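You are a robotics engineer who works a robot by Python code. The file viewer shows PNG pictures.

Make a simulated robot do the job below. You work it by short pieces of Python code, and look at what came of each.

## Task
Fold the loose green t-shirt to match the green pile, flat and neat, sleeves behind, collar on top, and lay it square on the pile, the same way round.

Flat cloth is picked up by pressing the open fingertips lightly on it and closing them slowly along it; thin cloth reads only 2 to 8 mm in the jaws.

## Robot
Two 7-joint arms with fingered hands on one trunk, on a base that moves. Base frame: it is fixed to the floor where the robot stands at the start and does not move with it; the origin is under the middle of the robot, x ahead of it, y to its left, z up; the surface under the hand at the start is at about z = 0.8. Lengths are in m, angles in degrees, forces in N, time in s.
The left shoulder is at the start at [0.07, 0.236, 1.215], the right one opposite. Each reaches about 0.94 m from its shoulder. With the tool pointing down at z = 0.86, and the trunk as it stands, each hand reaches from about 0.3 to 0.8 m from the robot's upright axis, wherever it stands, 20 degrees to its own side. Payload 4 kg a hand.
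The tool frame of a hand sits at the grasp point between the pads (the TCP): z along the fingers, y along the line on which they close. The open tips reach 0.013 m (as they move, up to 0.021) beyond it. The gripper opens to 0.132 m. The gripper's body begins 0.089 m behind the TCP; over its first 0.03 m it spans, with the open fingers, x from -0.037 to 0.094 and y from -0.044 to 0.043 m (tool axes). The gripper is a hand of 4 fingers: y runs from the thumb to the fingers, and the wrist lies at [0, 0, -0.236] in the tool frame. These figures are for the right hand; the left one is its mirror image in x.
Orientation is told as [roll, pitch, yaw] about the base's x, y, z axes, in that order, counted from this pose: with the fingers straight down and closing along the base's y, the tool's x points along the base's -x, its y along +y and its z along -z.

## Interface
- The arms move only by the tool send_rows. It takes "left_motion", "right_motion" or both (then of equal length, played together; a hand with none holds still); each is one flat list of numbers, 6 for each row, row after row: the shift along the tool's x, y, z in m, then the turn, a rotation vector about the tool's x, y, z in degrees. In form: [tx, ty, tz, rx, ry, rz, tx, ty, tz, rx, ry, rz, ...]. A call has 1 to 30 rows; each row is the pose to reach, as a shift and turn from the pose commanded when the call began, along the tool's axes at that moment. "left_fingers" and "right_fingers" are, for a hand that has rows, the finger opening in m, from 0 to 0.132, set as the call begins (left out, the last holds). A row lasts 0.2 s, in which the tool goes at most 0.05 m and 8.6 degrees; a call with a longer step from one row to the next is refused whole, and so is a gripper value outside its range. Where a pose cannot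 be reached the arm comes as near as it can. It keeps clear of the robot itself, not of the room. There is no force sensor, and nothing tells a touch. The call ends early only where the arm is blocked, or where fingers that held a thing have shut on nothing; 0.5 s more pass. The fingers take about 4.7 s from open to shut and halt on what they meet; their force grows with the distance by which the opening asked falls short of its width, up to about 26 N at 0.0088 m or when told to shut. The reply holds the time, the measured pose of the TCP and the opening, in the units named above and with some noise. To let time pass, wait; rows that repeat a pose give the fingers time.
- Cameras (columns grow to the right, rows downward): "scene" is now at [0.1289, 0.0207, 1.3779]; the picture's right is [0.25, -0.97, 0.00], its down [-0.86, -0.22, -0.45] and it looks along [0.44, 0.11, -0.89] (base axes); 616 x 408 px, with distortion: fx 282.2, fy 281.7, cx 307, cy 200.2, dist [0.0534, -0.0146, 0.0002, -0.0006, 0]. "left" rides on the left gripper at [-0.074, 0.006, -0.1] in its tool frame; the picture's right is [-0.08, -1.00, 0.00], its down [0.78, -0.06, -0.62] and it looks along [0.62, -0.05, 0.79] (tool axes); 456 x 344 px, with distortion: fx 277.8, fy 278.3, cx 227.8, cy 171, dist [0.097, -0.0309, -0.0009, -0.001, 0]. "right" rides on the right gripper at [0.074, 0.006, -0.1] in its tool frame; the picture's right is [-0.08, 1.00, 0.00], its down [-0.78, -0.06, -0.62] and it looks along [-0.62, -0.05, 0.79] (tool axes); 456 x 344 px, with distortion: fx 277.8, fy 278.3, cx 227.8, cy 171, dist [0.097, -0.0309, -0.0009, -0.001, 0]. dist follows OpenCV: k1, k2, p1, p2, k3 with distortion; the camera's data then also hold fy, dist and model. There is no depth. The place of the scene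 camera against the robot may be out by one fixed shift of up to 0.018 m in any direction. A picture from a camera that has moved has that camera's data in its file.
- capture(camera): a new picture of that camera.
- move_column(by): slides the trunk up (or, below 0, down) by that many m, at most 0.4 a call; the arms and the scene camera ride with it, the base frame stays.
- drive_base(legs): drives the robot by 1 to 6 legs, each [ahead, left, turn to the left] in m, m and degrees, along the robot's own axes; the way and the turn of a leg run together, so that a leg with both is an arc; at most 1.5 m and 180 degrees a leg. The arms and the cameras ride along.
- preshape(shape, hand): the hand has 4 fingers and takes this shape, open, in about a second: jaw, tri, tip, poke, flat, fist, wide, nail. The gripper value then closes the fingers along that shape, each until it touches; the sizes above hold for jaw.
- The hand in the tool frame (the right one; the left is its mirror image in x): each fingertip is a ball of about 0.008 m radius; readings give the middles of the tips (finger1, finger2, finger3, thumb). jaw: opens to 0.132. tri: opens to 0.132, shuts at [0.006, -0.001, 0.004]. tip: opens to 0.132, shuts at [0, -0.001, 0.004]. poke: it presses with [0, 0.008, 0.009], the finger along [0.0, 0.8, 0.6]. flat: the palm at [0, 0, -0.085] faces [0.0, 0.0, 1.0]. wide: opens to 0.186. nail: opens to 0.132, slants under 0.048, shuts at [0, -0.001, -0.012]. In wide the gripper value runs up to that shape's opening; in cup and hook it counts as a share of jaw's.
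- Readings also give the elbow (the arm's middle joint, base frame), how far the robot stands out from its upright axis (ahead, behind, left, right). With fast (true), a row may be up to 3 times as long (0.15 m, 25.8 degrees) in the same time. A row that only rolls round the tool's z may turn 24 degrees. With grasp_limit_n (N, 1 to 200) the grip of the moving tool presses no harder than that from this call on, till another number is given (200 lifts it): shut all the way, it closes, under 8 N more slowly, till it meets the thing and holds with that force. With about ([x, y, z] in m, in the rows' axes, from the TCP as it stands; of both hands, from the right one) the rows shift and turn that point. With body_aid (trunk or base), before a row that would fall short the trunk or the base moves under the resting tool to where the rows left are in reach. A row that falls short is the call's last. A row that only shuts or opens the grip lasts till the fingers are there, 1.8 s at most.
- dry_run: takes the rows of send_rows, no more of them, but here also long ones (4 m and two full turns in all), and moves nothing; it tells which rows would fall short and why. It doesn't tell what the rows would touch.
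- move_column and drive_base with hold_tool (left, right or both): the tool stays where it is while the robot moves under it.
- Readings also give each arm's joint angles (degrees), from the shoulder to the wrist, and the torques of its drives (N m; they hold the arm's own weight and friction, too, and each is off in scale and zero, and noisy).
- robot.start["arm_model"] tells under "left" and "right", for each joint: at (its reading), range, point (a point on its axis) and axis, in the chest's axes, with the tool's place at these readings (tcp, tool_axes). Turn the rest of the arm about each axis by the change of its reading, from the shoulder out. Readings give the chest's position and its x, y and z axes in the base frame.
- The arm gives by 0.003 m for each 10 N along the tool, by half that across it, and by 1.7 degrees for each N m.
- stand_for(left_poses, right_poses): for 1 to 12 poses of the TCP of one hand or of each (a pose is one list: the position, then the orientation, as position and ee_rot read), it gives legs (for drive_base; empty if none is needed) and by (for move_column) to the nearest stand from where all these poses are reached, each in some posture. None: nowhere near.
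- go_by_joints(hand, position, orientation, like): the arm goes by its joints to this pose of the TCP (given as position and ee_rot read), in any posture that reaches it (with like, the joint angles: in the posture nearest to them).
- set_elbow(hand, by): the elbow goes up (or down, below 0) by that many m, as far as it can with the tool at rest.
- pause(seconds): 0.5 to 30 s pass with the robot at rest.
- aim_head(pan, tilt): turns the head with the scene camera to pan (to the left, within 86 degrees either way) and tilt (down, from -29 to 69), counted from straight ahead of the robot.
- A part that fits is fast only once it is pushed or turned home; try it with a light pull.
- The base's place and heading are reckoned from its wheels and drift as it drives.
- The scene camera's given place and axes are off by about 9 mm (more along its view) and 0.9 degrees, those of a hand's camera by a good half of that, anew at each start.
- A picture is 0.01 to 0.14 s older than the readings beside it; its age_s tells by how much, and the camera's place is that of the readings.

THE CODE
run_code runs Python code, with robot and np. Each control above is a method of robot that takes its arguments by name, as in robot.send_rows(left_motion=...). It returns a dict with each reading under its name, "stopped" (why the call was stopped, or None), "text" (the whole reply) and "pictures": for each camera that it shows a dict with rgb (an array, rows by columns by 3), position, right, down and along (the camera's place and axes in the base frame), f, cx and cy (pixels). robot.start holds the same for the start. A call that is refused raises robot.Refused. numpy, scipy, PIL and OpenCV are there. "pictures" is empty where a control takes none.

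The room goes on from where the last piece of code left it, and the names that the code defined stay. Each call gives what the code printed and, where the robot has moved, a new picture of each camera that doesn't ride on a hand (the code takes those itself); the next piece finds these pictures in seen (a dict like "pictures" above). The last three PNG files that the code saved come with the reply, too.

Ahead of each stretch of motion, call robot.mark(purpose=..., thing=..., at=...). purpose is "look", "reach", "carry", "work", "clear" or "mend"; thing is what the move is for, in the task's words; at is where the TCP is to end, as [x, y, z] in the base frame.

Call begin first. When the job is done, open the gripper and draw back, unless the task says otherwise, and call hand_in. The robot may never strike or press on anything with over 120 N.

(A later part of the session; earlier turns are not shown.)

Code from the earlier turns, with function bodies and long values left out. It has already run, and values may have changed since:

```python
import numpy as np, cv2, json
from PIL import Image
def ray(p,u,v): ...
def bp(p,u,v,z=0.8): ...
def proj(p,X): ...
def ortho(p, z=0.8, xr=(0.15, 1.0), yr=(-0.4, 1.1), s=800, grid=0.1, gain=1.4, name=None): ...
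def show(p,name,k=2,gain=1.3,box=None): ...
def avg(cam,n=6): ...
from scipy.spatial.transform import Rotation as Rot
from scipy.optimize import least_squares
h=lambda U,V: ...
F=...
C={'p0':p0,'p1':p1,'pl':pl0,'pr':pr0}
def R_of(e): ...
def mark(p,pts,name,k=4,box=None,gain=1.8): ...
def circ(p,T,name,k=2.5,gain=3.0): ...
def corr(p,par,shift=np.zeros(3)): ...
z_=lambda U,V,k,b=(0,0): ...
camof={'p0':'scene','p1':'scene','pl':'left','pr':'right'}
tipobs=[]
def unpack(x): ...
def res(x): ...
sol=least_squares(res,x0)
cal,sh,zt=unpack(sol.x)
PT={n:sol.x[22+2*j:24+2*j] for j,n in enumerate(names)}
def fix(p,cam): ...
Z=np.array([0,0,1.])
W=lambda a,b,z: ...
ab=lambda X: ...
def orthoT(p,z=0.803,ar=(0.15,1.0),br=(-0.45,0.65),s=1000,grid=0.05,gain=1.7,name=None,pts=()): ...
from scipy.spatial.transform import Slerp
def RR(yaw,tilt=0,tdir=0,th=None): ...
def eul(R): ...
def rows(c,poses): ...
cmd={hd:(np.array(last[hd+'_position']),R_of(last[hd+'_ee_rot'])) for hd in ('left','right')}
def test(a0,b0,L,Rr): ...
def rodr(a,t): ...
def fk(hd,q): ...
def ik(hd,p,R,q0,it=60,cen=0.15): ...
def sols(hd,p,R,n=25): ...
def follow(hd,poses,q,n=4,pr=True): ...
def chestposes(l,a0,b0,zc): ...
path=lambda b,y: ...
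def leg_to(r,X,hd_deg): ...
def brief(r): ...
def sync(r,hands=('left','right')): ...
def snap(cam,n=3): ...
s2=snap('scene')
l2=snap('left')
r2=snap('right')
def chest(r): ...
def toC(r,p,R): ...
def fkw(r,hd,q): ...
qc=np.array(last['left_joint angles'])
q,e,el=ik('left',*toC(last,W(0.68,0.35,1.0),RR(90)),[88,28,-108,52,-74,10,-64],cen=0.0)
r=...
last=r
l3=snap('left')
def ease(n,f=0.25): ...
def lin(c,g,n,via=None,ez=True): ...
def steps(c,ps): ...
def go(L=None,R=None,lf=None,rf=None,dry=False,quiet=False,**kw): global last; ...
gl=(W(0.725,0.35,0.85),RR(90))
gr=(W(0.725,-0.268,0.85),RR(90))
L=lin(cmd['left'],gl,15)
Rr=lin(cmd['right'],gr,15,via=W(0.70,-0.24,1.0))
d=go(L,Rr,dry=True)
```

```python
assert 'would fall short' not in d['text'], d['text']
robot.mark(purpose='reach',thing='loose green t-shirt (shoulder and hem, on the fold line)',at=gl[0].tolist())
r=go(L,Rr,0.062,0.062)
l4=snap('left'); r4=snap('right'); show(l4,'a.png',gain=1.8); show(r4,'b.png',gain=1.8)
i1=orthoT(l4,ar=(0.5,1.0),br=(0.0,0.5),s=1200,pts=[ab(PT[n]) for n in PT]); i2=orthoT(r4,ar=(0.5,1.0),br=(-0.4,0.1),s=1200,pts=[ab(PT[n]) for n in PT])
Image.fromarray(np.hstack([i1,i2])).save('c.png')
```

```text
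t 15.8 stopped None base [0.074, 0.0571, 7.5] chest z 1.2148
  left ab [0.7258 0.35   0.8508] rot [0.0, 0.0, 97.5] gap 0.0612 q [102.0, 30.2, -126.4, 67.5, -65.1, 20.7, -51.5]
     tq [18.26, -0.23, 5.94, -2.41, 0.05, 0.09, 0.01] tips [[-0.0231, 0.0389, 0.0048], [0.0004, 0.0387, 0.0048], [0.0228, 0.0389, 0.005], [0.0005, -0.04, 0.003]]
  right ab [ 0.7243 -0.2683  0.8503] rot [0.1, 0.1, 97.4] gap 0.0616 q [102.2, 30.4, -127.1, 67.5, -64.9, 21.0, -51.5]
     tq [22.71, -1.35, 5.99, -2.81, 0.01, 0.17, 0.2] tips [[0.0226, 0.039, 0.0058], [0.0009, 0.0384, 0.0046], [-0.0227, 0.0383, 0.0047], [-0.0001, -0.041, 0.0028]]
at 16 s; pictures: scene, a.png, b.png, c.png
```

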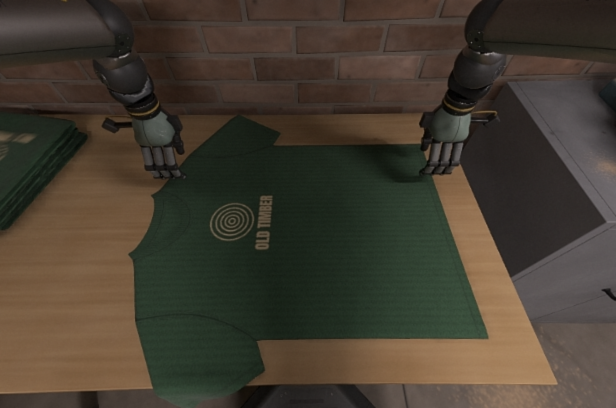

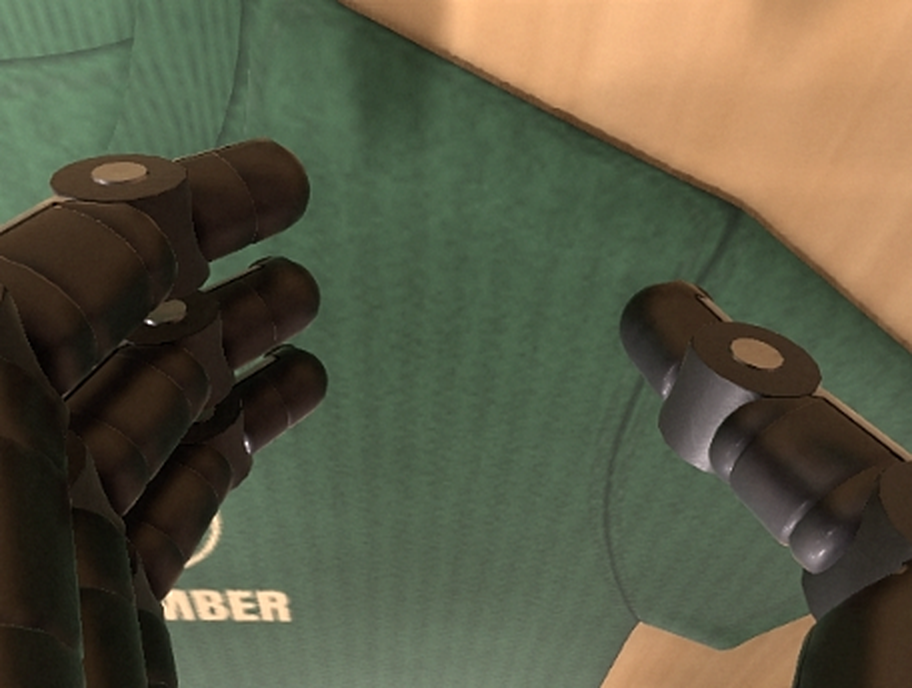

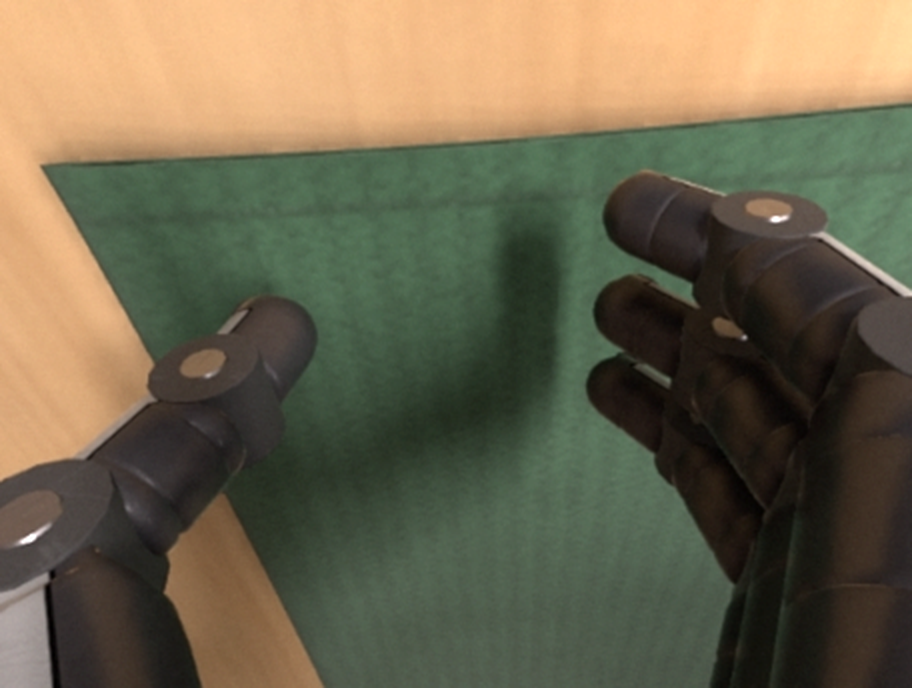

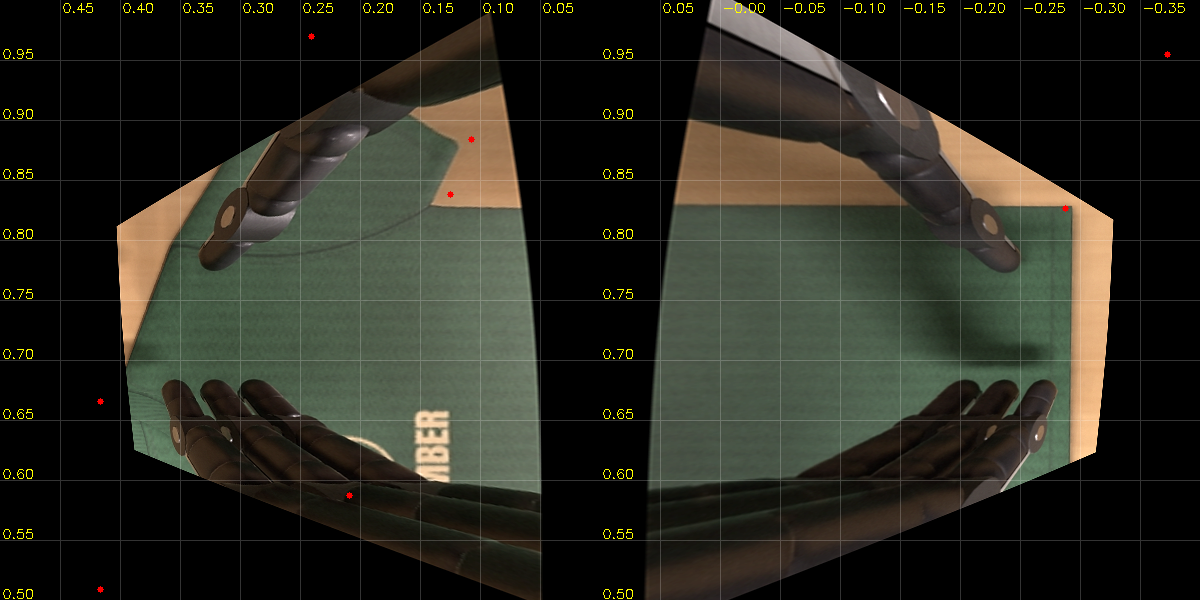

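```python
def unfix(q,cam):
    par=cal[cam]; M2=np.stack([q['right'],q['down'],q['along']],1); M=M2@Rot.from_rotvec(par[3:]).as_matrix().T
    p=dict(q); p['right'],p['down'],p['along']=M.T; p['position']=q['position']-M@par[:3]-(sh if cam=='scene' else 0); return p
for n,q,c in (('s2',s2,'scene'),('l3',l3,'left'),('l4',l4,'left'),('r4',r4,'right'),('l2',l2,'left'),('r2',r2,'right')):
    C[n]=unfix(q,c); camof[n]=c
show(r2,'a.png',gain=1.8); show(l2,'b.png',gain=1.8)
T4={hd:np.array(last[hd+'_position'])+np.array(last[hd+'_fingertips'])@R_of(last[hd+'_ee_rot']).T for hd in ('left','right')}
circ(l4,T4['left'],'c1.png',k=2); circ(r4,T4['right'],'c2.png',k=2)
Image.fromarray(np.hstack([np.array(Image.open('c1.png')),np.array(Image.open('c2.png'))])).save('c.png')
show(r2,'a.png',gain=1.8); show(l2,'b.png',gain=1.8)
```

```text
at 16 s; pictures: c.png, a.png, b.png
```

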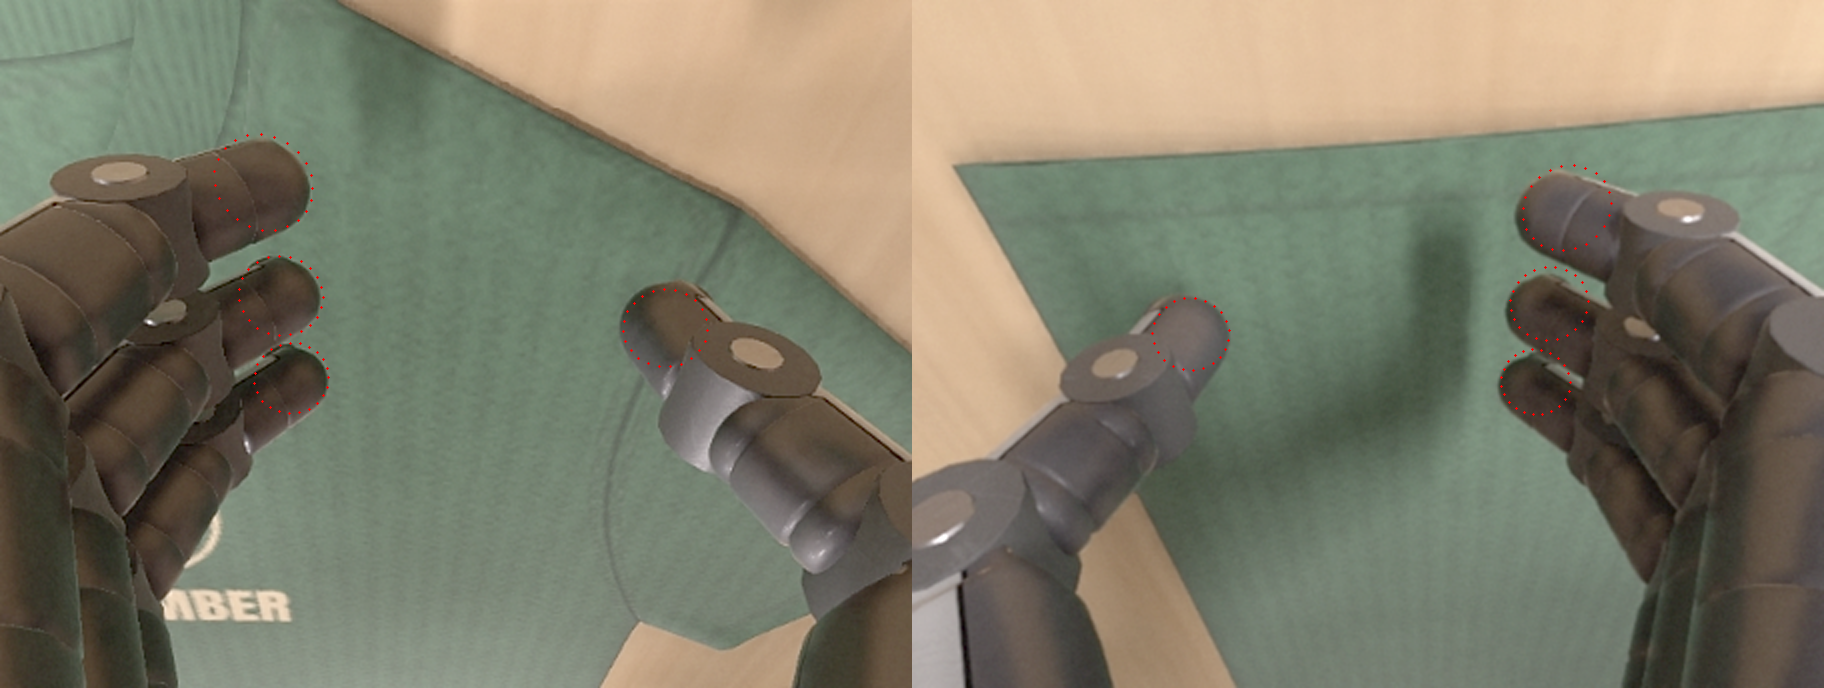

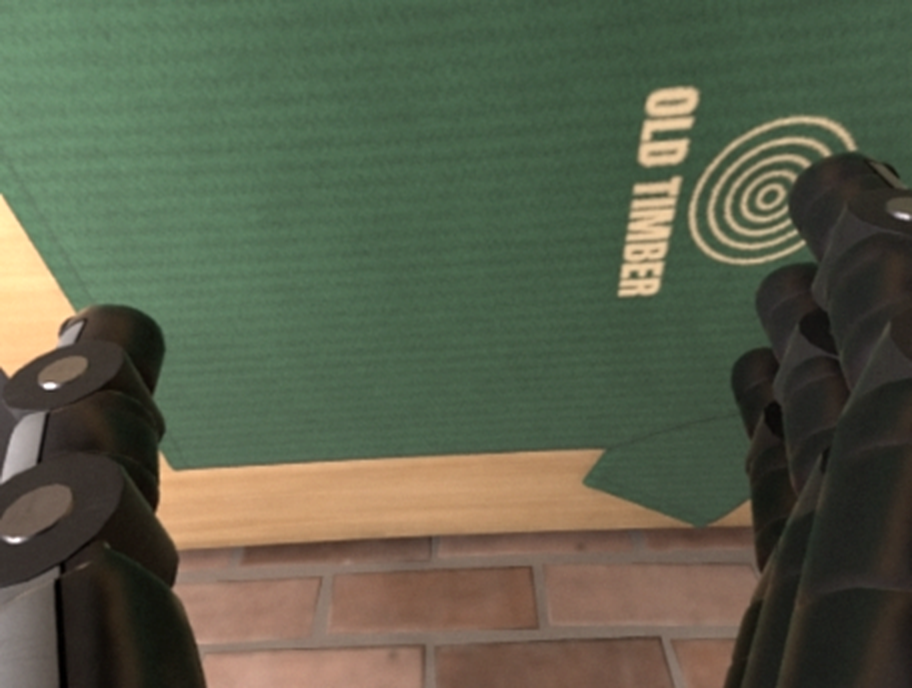

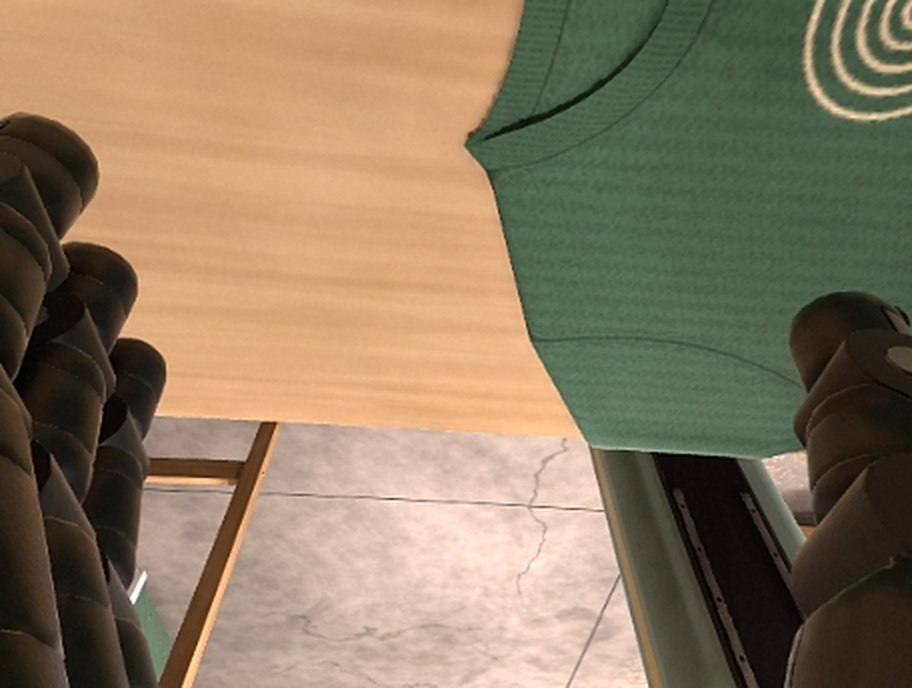

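```python
F['shF']={'l3':(712,74),'l4':(743,208),'s2':(382,311)}
F['logo'].update({'l3':(293,305),'r2':(770,195),'s2':(466,441)})
F['pitF'].update({'l3':(646,414),'l4':(639,622),'r2':(605,449)})
F['slvF'].update({'l3':(703,439),'l4':(724,649),'r2':(583,483),'s2':(561,265)})
F['hemF'].update({'l3':(545,664),'r4':(43,165),'r2':(173,470),'s2':(841,289)})
F['tipF'].update({'r2':(703,527),'s2':(480,230)})
F['hpsN'].update({'l2':(465,145),'s2':(259,509)}); F['shN'].update({'l2':(533,341),'s2':(274,638)})
F['hemN'].update({'s2':(976,675)}); F['pitN'].update({'s2':(515,680)}); F['hpsF'].update({'s2':(304,390)})
F['Rlet']={'l3':(405,412),'l4':(290,622),'r2':(619,296)}
F['tabNR'].update({'s2':(1114,767)}); F['tabFR'].update({'s2':(876,226)})
for i,q in enumerate([(262,187),(280,296),(292,380),(661,325)]): tipobs.append(('l4',T4['left'][i],h(*q),1.5))
for i,q in enumerate([(651,215),(633,312),(621,386),(278,334)]): tipobs.append(('r4',T4['right'][i],h(*q),1.5))
names=list(F); hp=['pl','pr','l2','r2','l3','l4','r4']; moved=['s2','l2','r2','l3','l4','r4']
grp={'pl':0,'l2':0,'pr':1,'r2':1,'l3':2,'l4':2,'r4':3}
def res2(x,ret=False):
    cal,sh,zt=unpack(x); n0=22+2*len(names); D=x[n0:n0+24].reshape(4,6); bs=x[n0+24:n0+27]; r=[]
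    Cc={c:corr(C[c],cal[camof[c]],sh if camof[c]=='scene' else np.zeros(3)) for c in C}
    for c,X,uv,s in tipobs: r+=list((proj(Cc[c],X)[0]-uv)/s)
    for c in C:
        q=Cc[c]; Rm=np.eye(3)
        if c in grp: q['position']=q['position']+D[grp[c],:3]; Rm=Rot.from_rotvec(D[grp[c],3:]).as_matrix()
        if c in moved:
            Rz=Rot.from_rotvec([0,0,bs[2]]).as_matrix(); q['position']=Rz@q['position']+[bs[0],bs[1],0]; Rm=Rz@Rm
        for k in ('right','down','along'): q[k]=Rm@q[k]
    for j,n in enumerate(names):
        X=np.array([*x[22+2*j:24+2*j],zt-(0.003 if n.startswith('tab') else 0)])
        for c,q in F[n].items(): r+=list((proj(Cc[c],X)[0]-h(*q))/0.7)
    r+=list(cal['scene'][:3]/[0.006,0.006,0.015])+list(cal['scene'][3:]/0.012)
    for c in ('left','right'): r+=list(cal[c][:3]/[0.003,0.003,0.007])+list(cal[c][3:]/0.007)
    r+=list(sh/0.009)+[(zt-0.803)/0.02]+list((D/[0.0025,0.0025,0.0025,0.004,0.004,0.004]).ravel())+list(bs/[0.003,0.003,0.004])
    if ret: return D,bs
    return np.array(r)
x0=np.concatenate([sol.x[:22]]+[PT[n] if n in PT else bp(l3,*h(*F[n]['l3']))[:2] for n in names]+[np.zeros(27)])
sol2=least_squares(res2,x0,loss='soft_l1'); c2,sh2,zt2=unpack(sol2.x)
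print({k:np.r_[v[:3],np.degrees(v[3:])].round(4).tolist() for k,v in c2.items()},sh2.round(4),zt2, sol2.cost)
D,bs=res2(sol2.x,True); print(D.round(4),bs.round(4)); print('cloth z as told: left',zt2-D[2,2],'right',zt2-D[3,2])
PT2={n:sol2.x[22+2*j:24+2*j] for j,n in enumerate(names)}
for n in PT2: print(n,ab(PT2[n]).round(3))
print(np.abs(res2(sol2.x)).max(), res2(sol2.x).std())
```

```text
{'scene': [-0.0015, -0.0094, 0.0309, 0.0995, 0.2836, 0.8399], 'left': [-0.0027, 0.0001, 0.012, -0.1707, 0.0222, -0.0056], 'right': [-0.0016, -0.0048, 0.0025, -1.0793, 0.5306, -0.2269]} [-0.0021 -0.0113  0.0022] 0.8020895680270305 45.489510298903625
[[-0.0008 -0.0004 -0.0004  0.002  -0.0015  0.0034]
 [-0.0006  0.0007  0.0007  0.003  -0.0023  0.0004]
 [ 0.0014 -0.0038 -0.0006 -0.0024 -0.0053 -0.0014]
 [ 0.0005  0.0022  0.0012  0.0008 -0.0005  0.0003]] [-0.0011  0.0003  0.0017]
cloth z as told: left 0.8027260301683444 right 0.8008402614605029
hpsN [0.508 0.416]
pitN [0.334 0.127]
slvN [0.289 0.11 ]
shN [0.375 0.355]
slvF [0.883 0.108]
hpsF [0.663 0.415]
tipF [0.966 0.239]
pitF [0.833 0.126]
logo [0.586 0.208]
hemN [ 0.335 -0.288]
hemF [ 0.83  -0.288]
tabFR [ 0.966 -0.375]
tabNR [ 0.268 -0.374]
shF [0.798 0.354]
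Rlet [0.657 0.119]
3.2116809277608893 0.744309525284667
at 16 s; pictures: none, as the robot has not moved
```

```python
cal,sh=c2,sh2; PT=PT2
def force(r,hd,ref):
    q=np.array(r[hd+'_joint angles']); J=fk(hd,q)[2]
    dt=np.array(r[hd+'_joint torques'])-np.array(ref[hd+'_joint torques'])
    return -np.linalg.lstsq(J[:3].T,dt,rcond=None)[0]
def zs(r):
    for hd in ('left','right'):
        print(' ',hd,'cmd z',round(cmd[hd][0][2],4),'err',(ab(np.array(r[hd+'_position'])-cmd[hd][0])*1000).round(1),'gap',r[hd+'_finger_gap'],'tips y',np.array(r[hd+'_fingertips'])[:,1],'z',np.array(r[hd+'_fingertips'])[:,2],'tq',r[hd+'_joint torques'][:4])
robot.mark(purpose='reach',thing='loose green t-shirt (shoulder and hem, on the fold line)',at=W(0.722,0.353,0.812).tolist())
Rp=RR(90,-1.2)
r=go(lin(cmd['left'],(W(0.722,0.353,0.8165),Rp),4),lin(cmd['right'],(W(0.7225,-0.270,0.8155),Rp),4),quiet=True); zs(r); ref=r
r=go([(W(0.722,0.353,0.8135),Rp)],[(W(0.7225,-0.270,0.8125),Rp)],quiet=True); zs(r)
l5=snap('left'); r5=snap('right'); show(l5,'a.png',gain=1.8); show(r5,'b.png',gain=1.8)
```

```text
left cmd z 0.8165 err [-0.1  0.1 -0.4] gap 0.0612 tips y [ 0.0389  0.0387  0.0389 -0.04  ] z [0.0048 0.0048 0.005  0.003 ] tq [19.18, 0.24, 6.02, -1.93]
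  right cmd z 0.8155 err [-0.7 -0.4  0.3] gap 0.0616 tips y [ 0.039   0.0384  0.0383 -0.041 ] z [0.0058 0.0046 0.0047 0.0028] tq [23.37, 0.17, 5.97, -2.42]
  left cmd z 0.8135 err [ 0.3  0.2 -0.1] gap 0.0612 tips y [ 0.0389  0.0387  0.0389 -0.04  ] z [0.0048 0.0048 0.005  0.003 ] tq [19.02, 0.04, 5.79, -1.95]
  right cmd z 0.8125 err [ 0.  -0.2  0.4] gap 0.0619 tips y [ 0.039   0.0384  0.0383 -0.041 ] z [0.0058 0.0046 0.0047 0.0028] tq [23.19, -0.97, 6.0, -1.92]
at 18 s; pictures: scene, a.png, b.png
```

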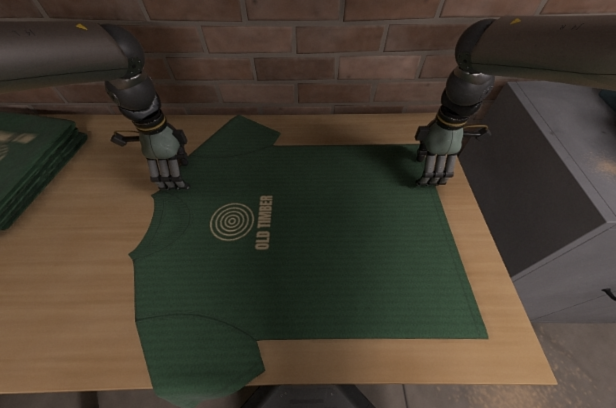

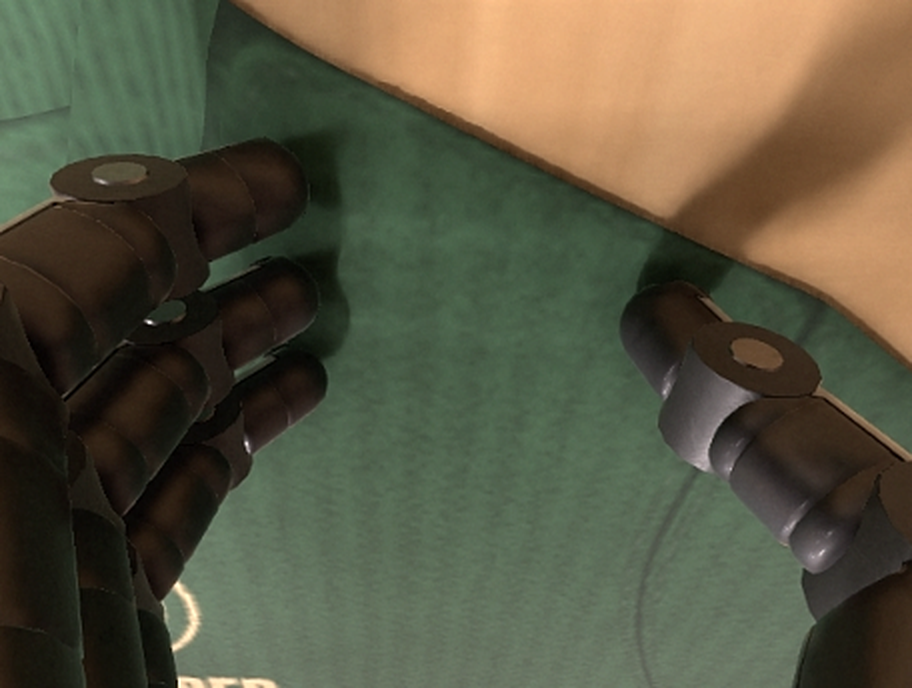

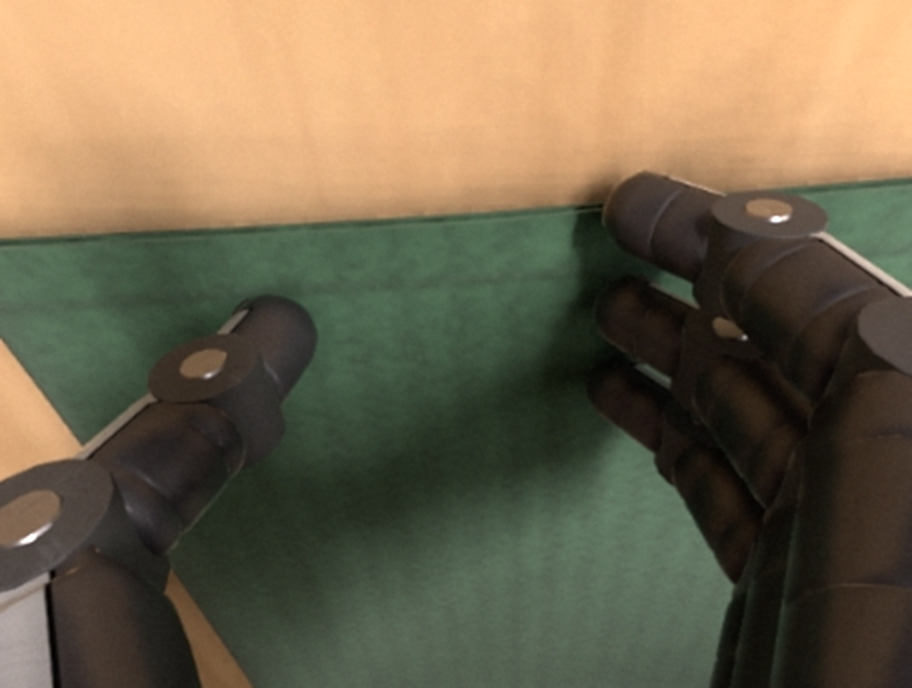

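```python
dn=lambda hd,d:[(cmd[hd][0]-d*Z,cmd[hd][1])]
r=go(dn('left',0.0025),dn('right',0.0025),quiet=True); zs(r)
l5=snap('left'); r5=snap('right')
def both(l,r,name,k=1.5,g=0.7):
    a=np.hstack([l['rgb'],r['rgb']]); a=np.clip((a/255.)**g*255*1.25,0,255).astype(np.uint8)
    Image.fromarray(cv2.resize(a,None,fx=k,fy=k,interpolation=cv2.INTER_CUBIC)).save(name)
both(l5,r5,'a.png',k=2)
```

```text
left cmd z 0.811 err [ 0.4 -0.   1.3] gap 0.0614 tips y [ 0.0389  0.0387  0.0389 -0.04  ] z [0.0048 0.0048 0.005  0.003 ] tq [17.88, -0.31, 5.25, -2.32]
  right cmd z 0.81 err [-0.4 -0.6  1.4] gap 0.0619 tips y [ 0.039   0.0384  0.0383 -0.041 ] z [0.0058 0.0046 0.0047 0.0028] tq [21.61, -1.26, 5.76, -2.78]
at 18 s; pictures: scene, a.png
```

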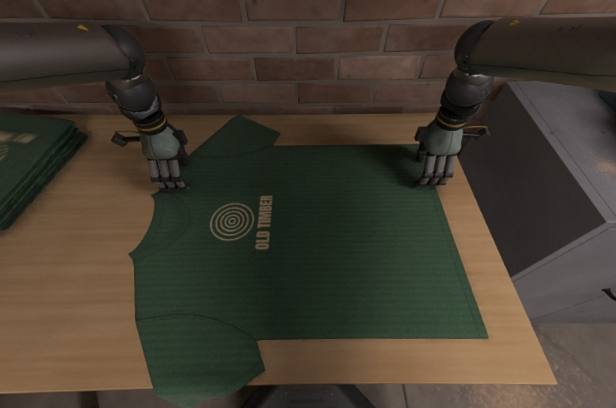

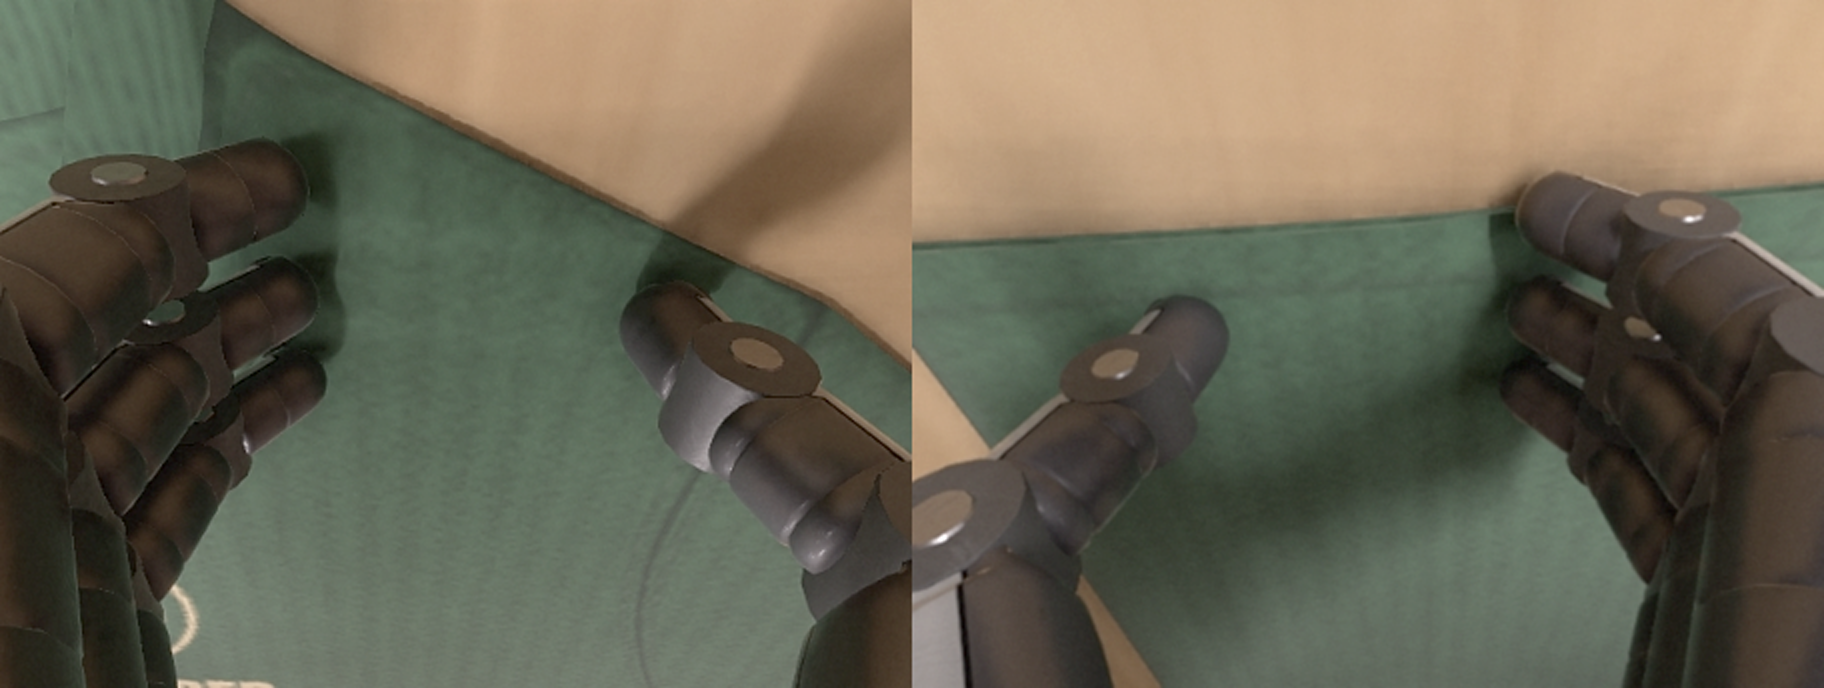

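```python
robot.mark(purpose='reach',thing='loose green t-shirt (pinch on the fold line)',at=cmd['left'][0].tolist())
r=go(dn('left',0.0)*2,dn('right',0.0)*2,0.0,0.0,quiet=True); zs(r); print(r['time_s'])
l6=snap('left'); r6=snap('right'); both(l6,r6,'a.png',k=2)
s=snap('scene'); show(s,'b.png',k=3,gain=1.8,box=(100,90,520,300))
```

```text
left cmd z 0.811 err [ 1.  -0.6  2.5] gap 0.0 tips y [-0.0111  0.0084 -0.0007 -0.0096] z [-0.0011  0.0068  0.0037  0.0029] tq [16.91, 0.6, 4.35, -1.58]
  right cmd z 0.81 err [0.4 0.1 2.8] gap 0.0 tips y [-0.011   0.0098 -0.0055 -0.0078] z [-0.0006  0.0074  0.0022  0.0029] tq [20.83, 0.29, 5.01, -2.29]
21.9
at 22 s; pictures: scene, a.png, b.png
```

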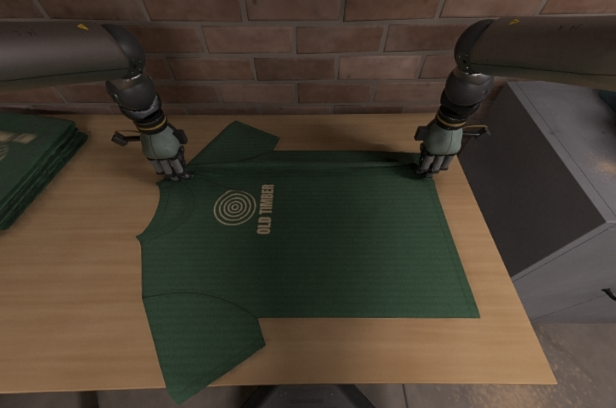

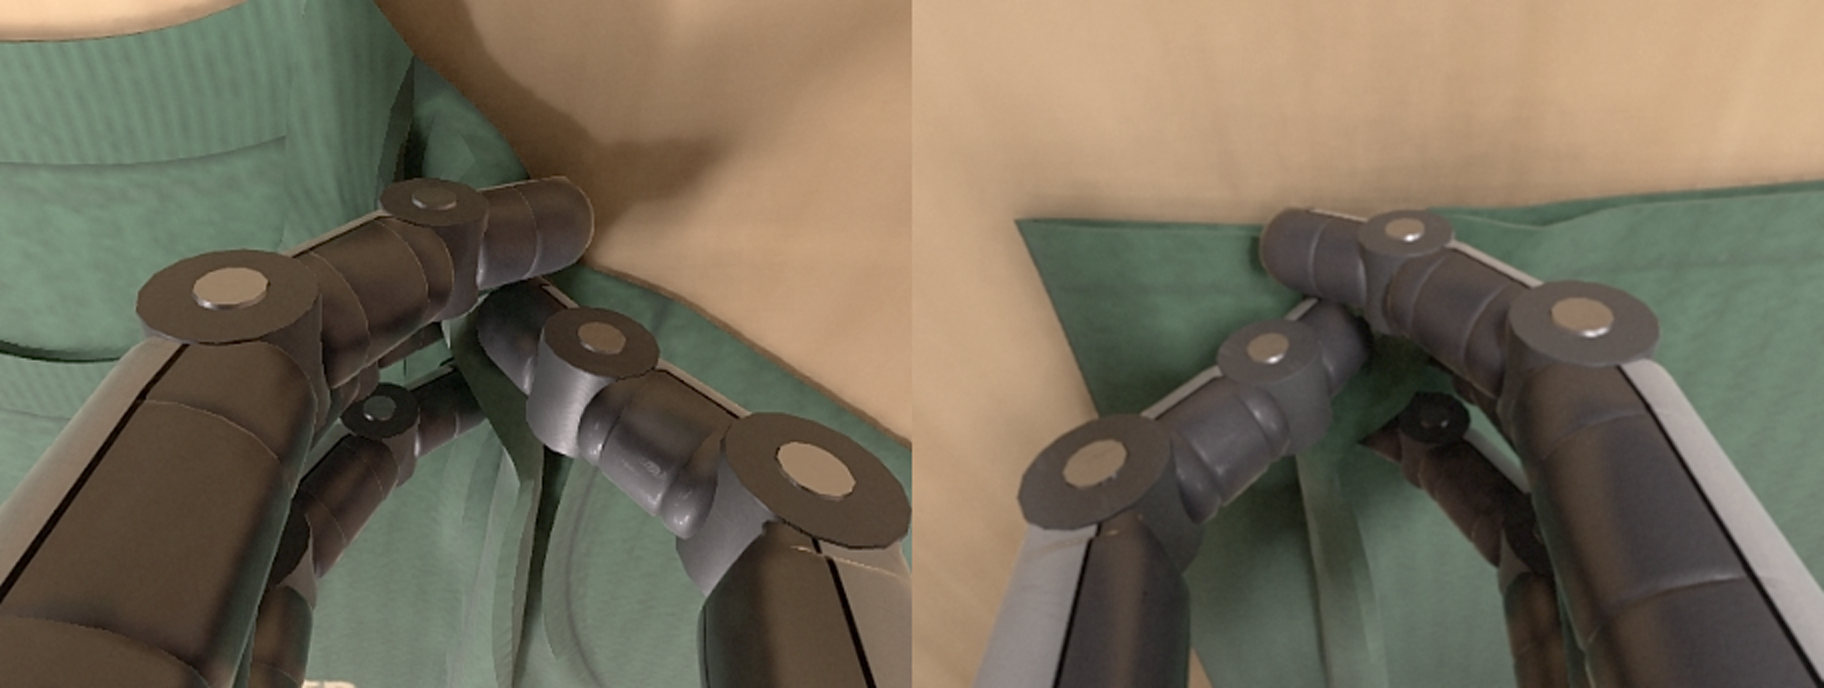

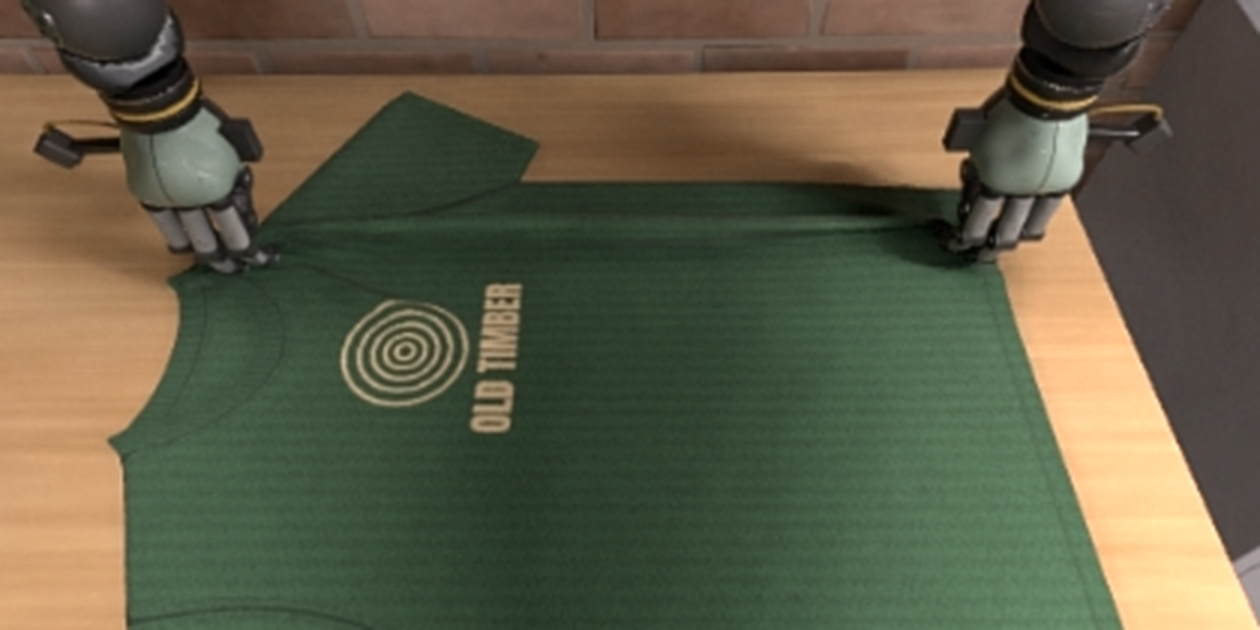

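```python
robot.mark(purpose='work',thing='loose green t-shirt (lift on the fold line)',at=(cmd['left'][0]+0.05*Z).tolist())
up=lambda hd,d,n:lin(cmd[hd],(cmd[hd][0]+d*Z,cmd[hd][1]),n)
r=go(up('left',0.05,5),up('right',0.05,5),quiet=True); zs(r)
l6=snap('left'); r6=snap('right'); both(l6,r6,'a.png',k=2)
s=snap('scene'); show(s,'b.png',k=3,gain=1.8,box=(100,90,520,400))
```

```text
left cmd z 0.861 err [ 0.6 -0.4  0.4] gap 0.0 tips y [-0.0111  0.011  -0.0007 -0.0077] z [-0.0011  0.0072  0.0037  0.0027] tq [18.48, -0.28, 5.34, -2.96]
  right cmd z 0.86 err [-1.   0.1  0.4] gap 0.0 tips y [-0.011   0.0096 -0.0055 -0.0063] z [-0.0006  0.0084  0.0022  0.0026] tq [22.41, -1.53, 5.41, -3.59]
at 24 s; pictures: scene, a.png, b.png
```

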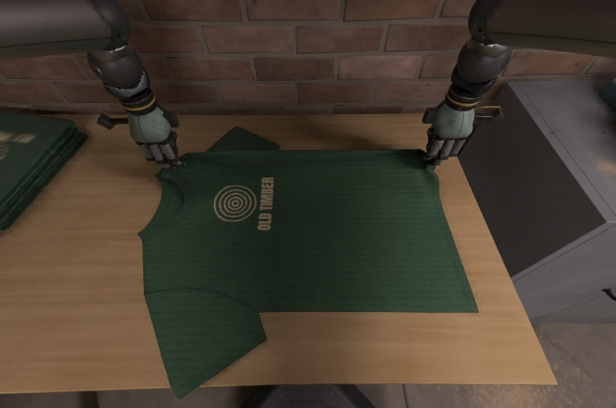

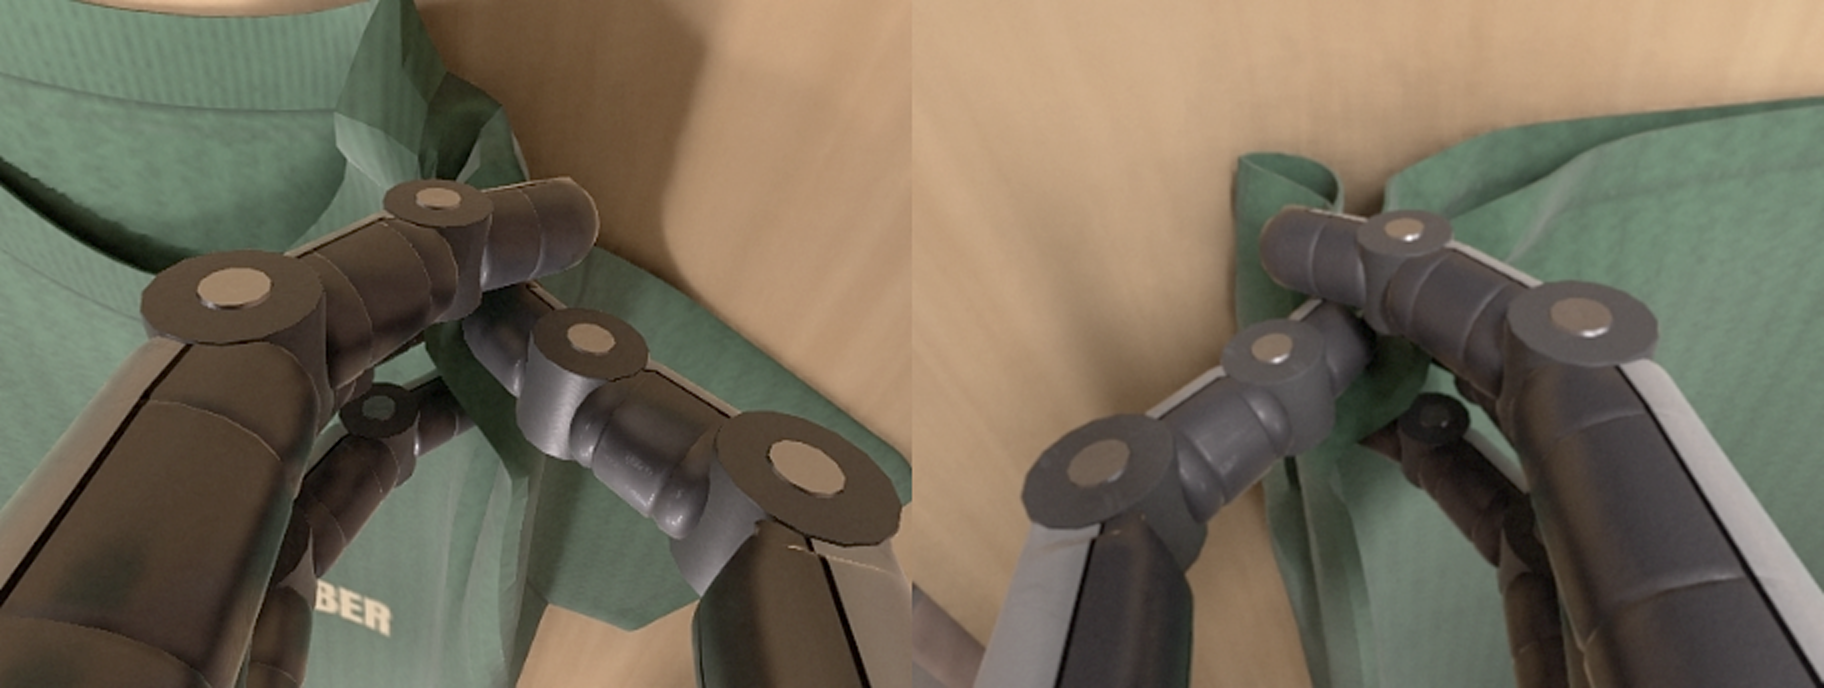

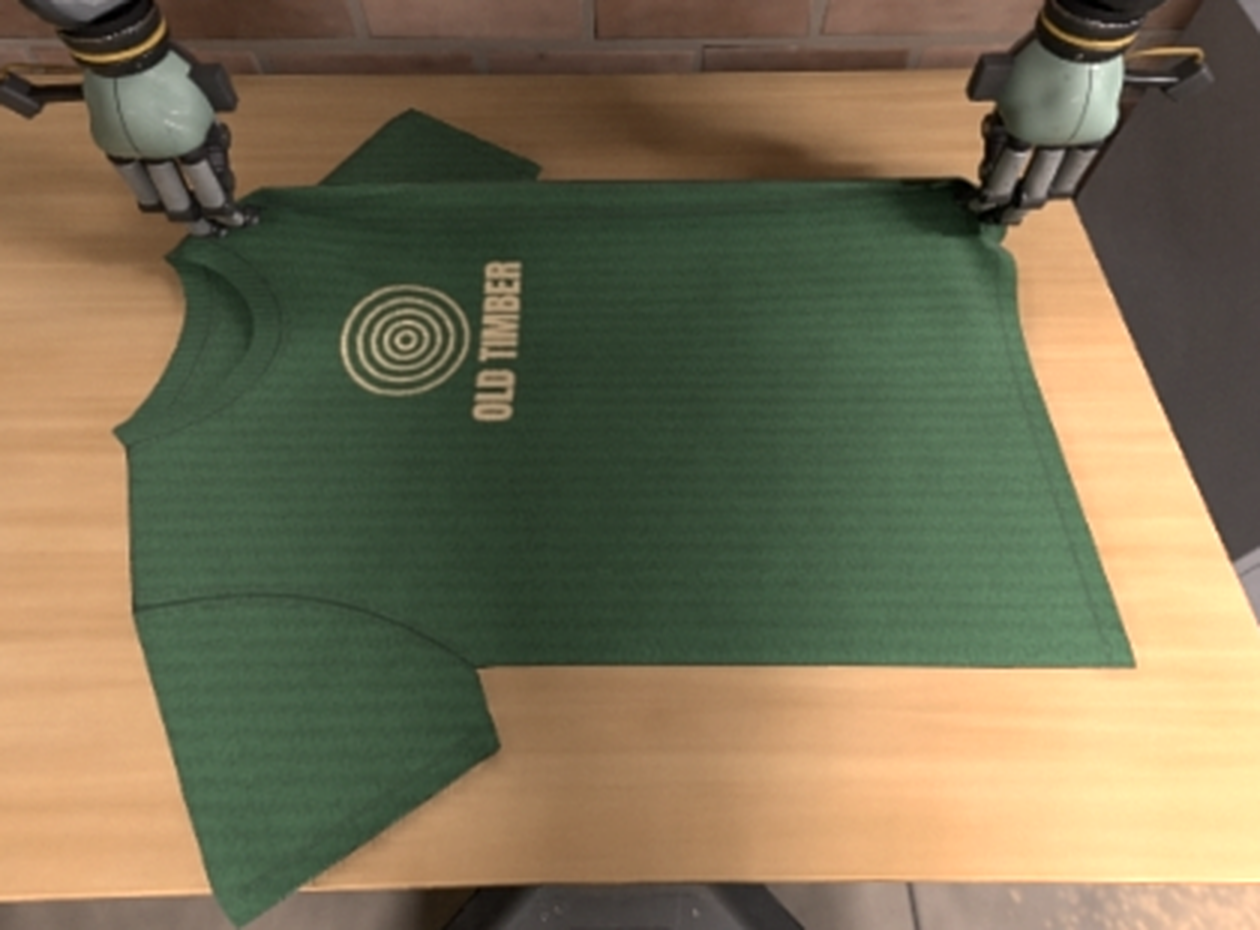

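```python
robot.mark(purpose='work',thing='loose green t-shirt (lift to turn it over)',at=W(0.87,0.353,1.345).tolist())
z0=last['chest position'][2]
r=robot.move_column(by=0.235); last=r; brief(r)
dz=r['chest position'][2]-z0
for hd in cmd: cmd[hd]=(cmd[hd][0]+dz*Z,cmd[hd][1])
zs(r)
l7=snap('left'); r7=snap('right'); both(l7,r7,'a.png',k=2)
L=lin(cmd['left'],(W(0.865,0.353,1.345),RR(90,32)),12,via=W(0.76,0.353,1.3)); Rr=lin(cmd['right'],(W(0.865,-0.270,1.344),RR(90,32)),12,via=W(0.76,-0.27,1.3))
d=go(L,Rr,dry=True)
```

```text
t 27.4 stopped None base [0.074, 0.0571, 7.5] chest z 1.4498
  left ab [0.7227 0.3528 1.0948] rot [1.3, 0.0, 97.4] gap 0.0 q [102.2, 30.5, -124.8, 66.8, -68.2, 21.2, -53.3]
     tq [19.34, 0.52, 5.94, -2.41, -0.61, -0.48, 0.17] tips [[-0.0239, -0.0111, -0.0011], [0.0001, 0.011, 0.0072], [0.0231, -0.0007, 0.0037], [-0.0002, -0.0077, 0.0027]]
  right ab [ 0.723  -0.27    1.0952] rot [1.2, 0.1, 97.7] gap 0.0 q [102.2, 30.6, -125.0, 66.5, -68.1, 21.3, -53.6]
     tq [23.26, -0.29, 6.35, -2.4, -0.29, -0.32, 0.13] tips [[0.0234, -0.011, -0.0006], [0.0006, 0.0115, 0.0085], [-0.0224, -0.0055, 0.0022], [-0.0001, -0.0063, 0.0026]]
  left cmd z 1.0959 err [ 0.7 -0.2 -1.1] gap 0.0 tips y [-0.0111  0.011  -0.0007 -0.0077] z [-0.0011  0.0072  0.0037  0.0027] tq [19.34, 0.52, 5.94, -2.41]
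  right cmd z 1.0949 err [ 0.5 -0.   0.3] gap 0.0 tips y [-0.011   0.0115 -0.0055 -0.0063] z [-0.0006  0.0085  0.0022  0.0026] tq [23.26, -0.29, 6.35, -2.4]
[(np.float64(0.03580511392290379), np.float64(3.2129032258064547)), (np.float64(0.0359103456015415), np.float64(3.2129032258064547))]
every row is in reach
at 28 s; pictures: scene, a.png
```

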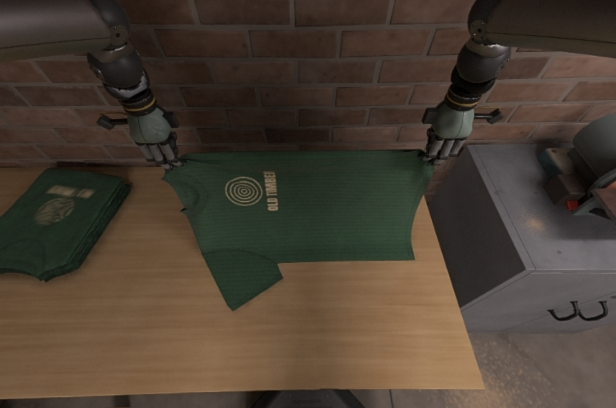

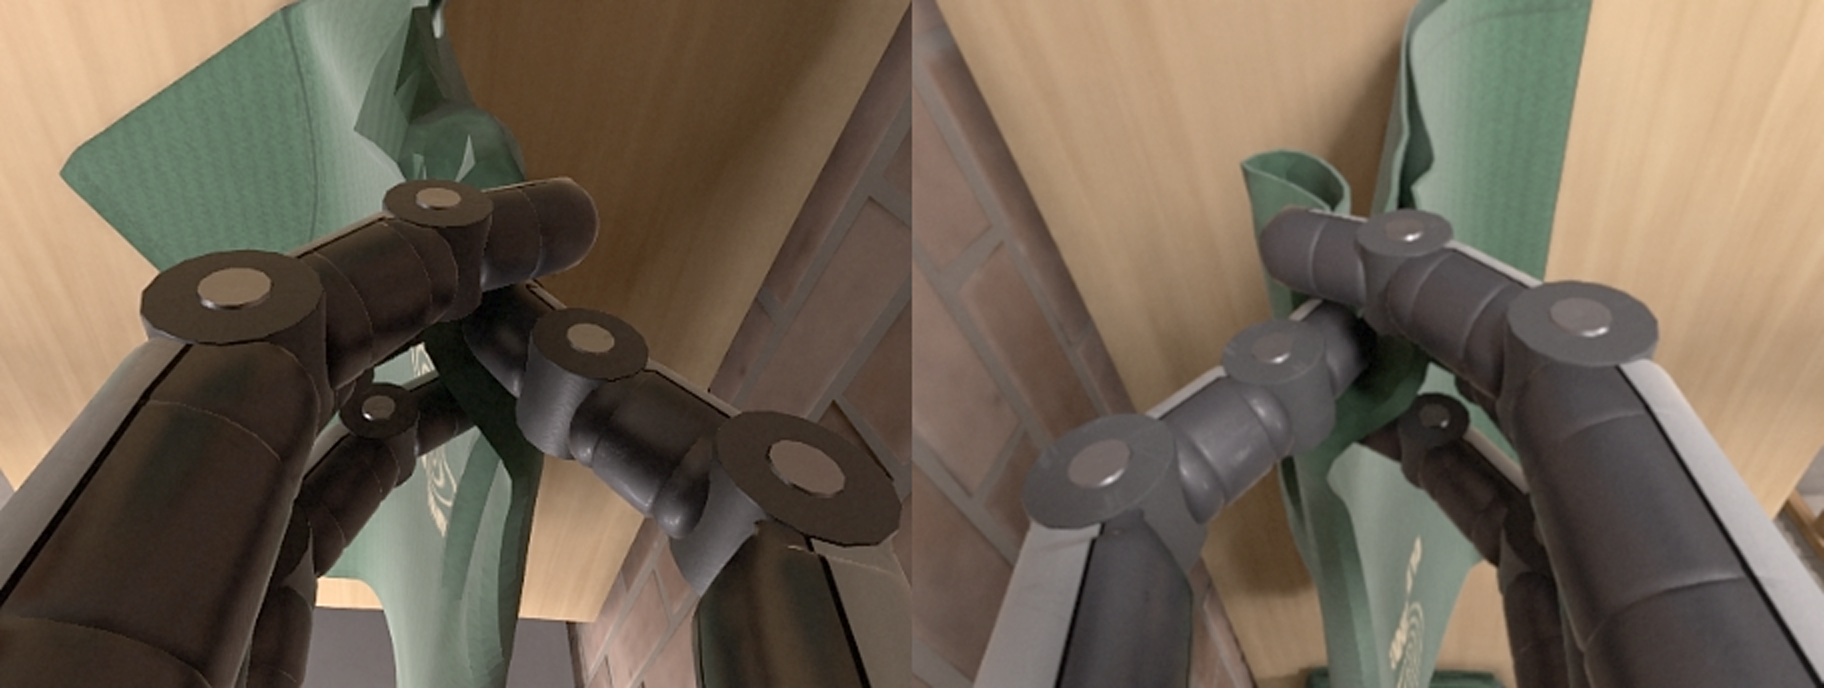

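```python
s7=snap('scene')
r=go(L,Rr,quiet=True); zs(r)
s8=snap('scene'); show(s8,'b.png',k=2,gain=1.7)
l8=snap('left'); r8=snap('right'); both(l8,r8,'a.png',k=2)
orthoT(s7,z=0.855,ar=(0.2,1.0),br=(0.4,1.3),name='c.png',s=1200)
```

```text
left cmd z 1.345 err [ 1.  -0.2 -0.3] gap 0.0 tips y [-0.0111  0.011  -0.0001 -0.0073] z [-0.0011  0.0072  0.0052  0.0019] tq [19.05, -0.83, 6.79, -3.24]
  right cmd z 1.344 err [-0.2  0.1  0.8] gap 0.0 tips y [-0.011   0.0115 -0.0055 -0.0063] z [-0.0006  0.0085  0.0022  0.0026] tq [22.68, -2.51, 7.14, -3.77]
at 33 s; pictures: scene, b.png, a.png, c.png
```

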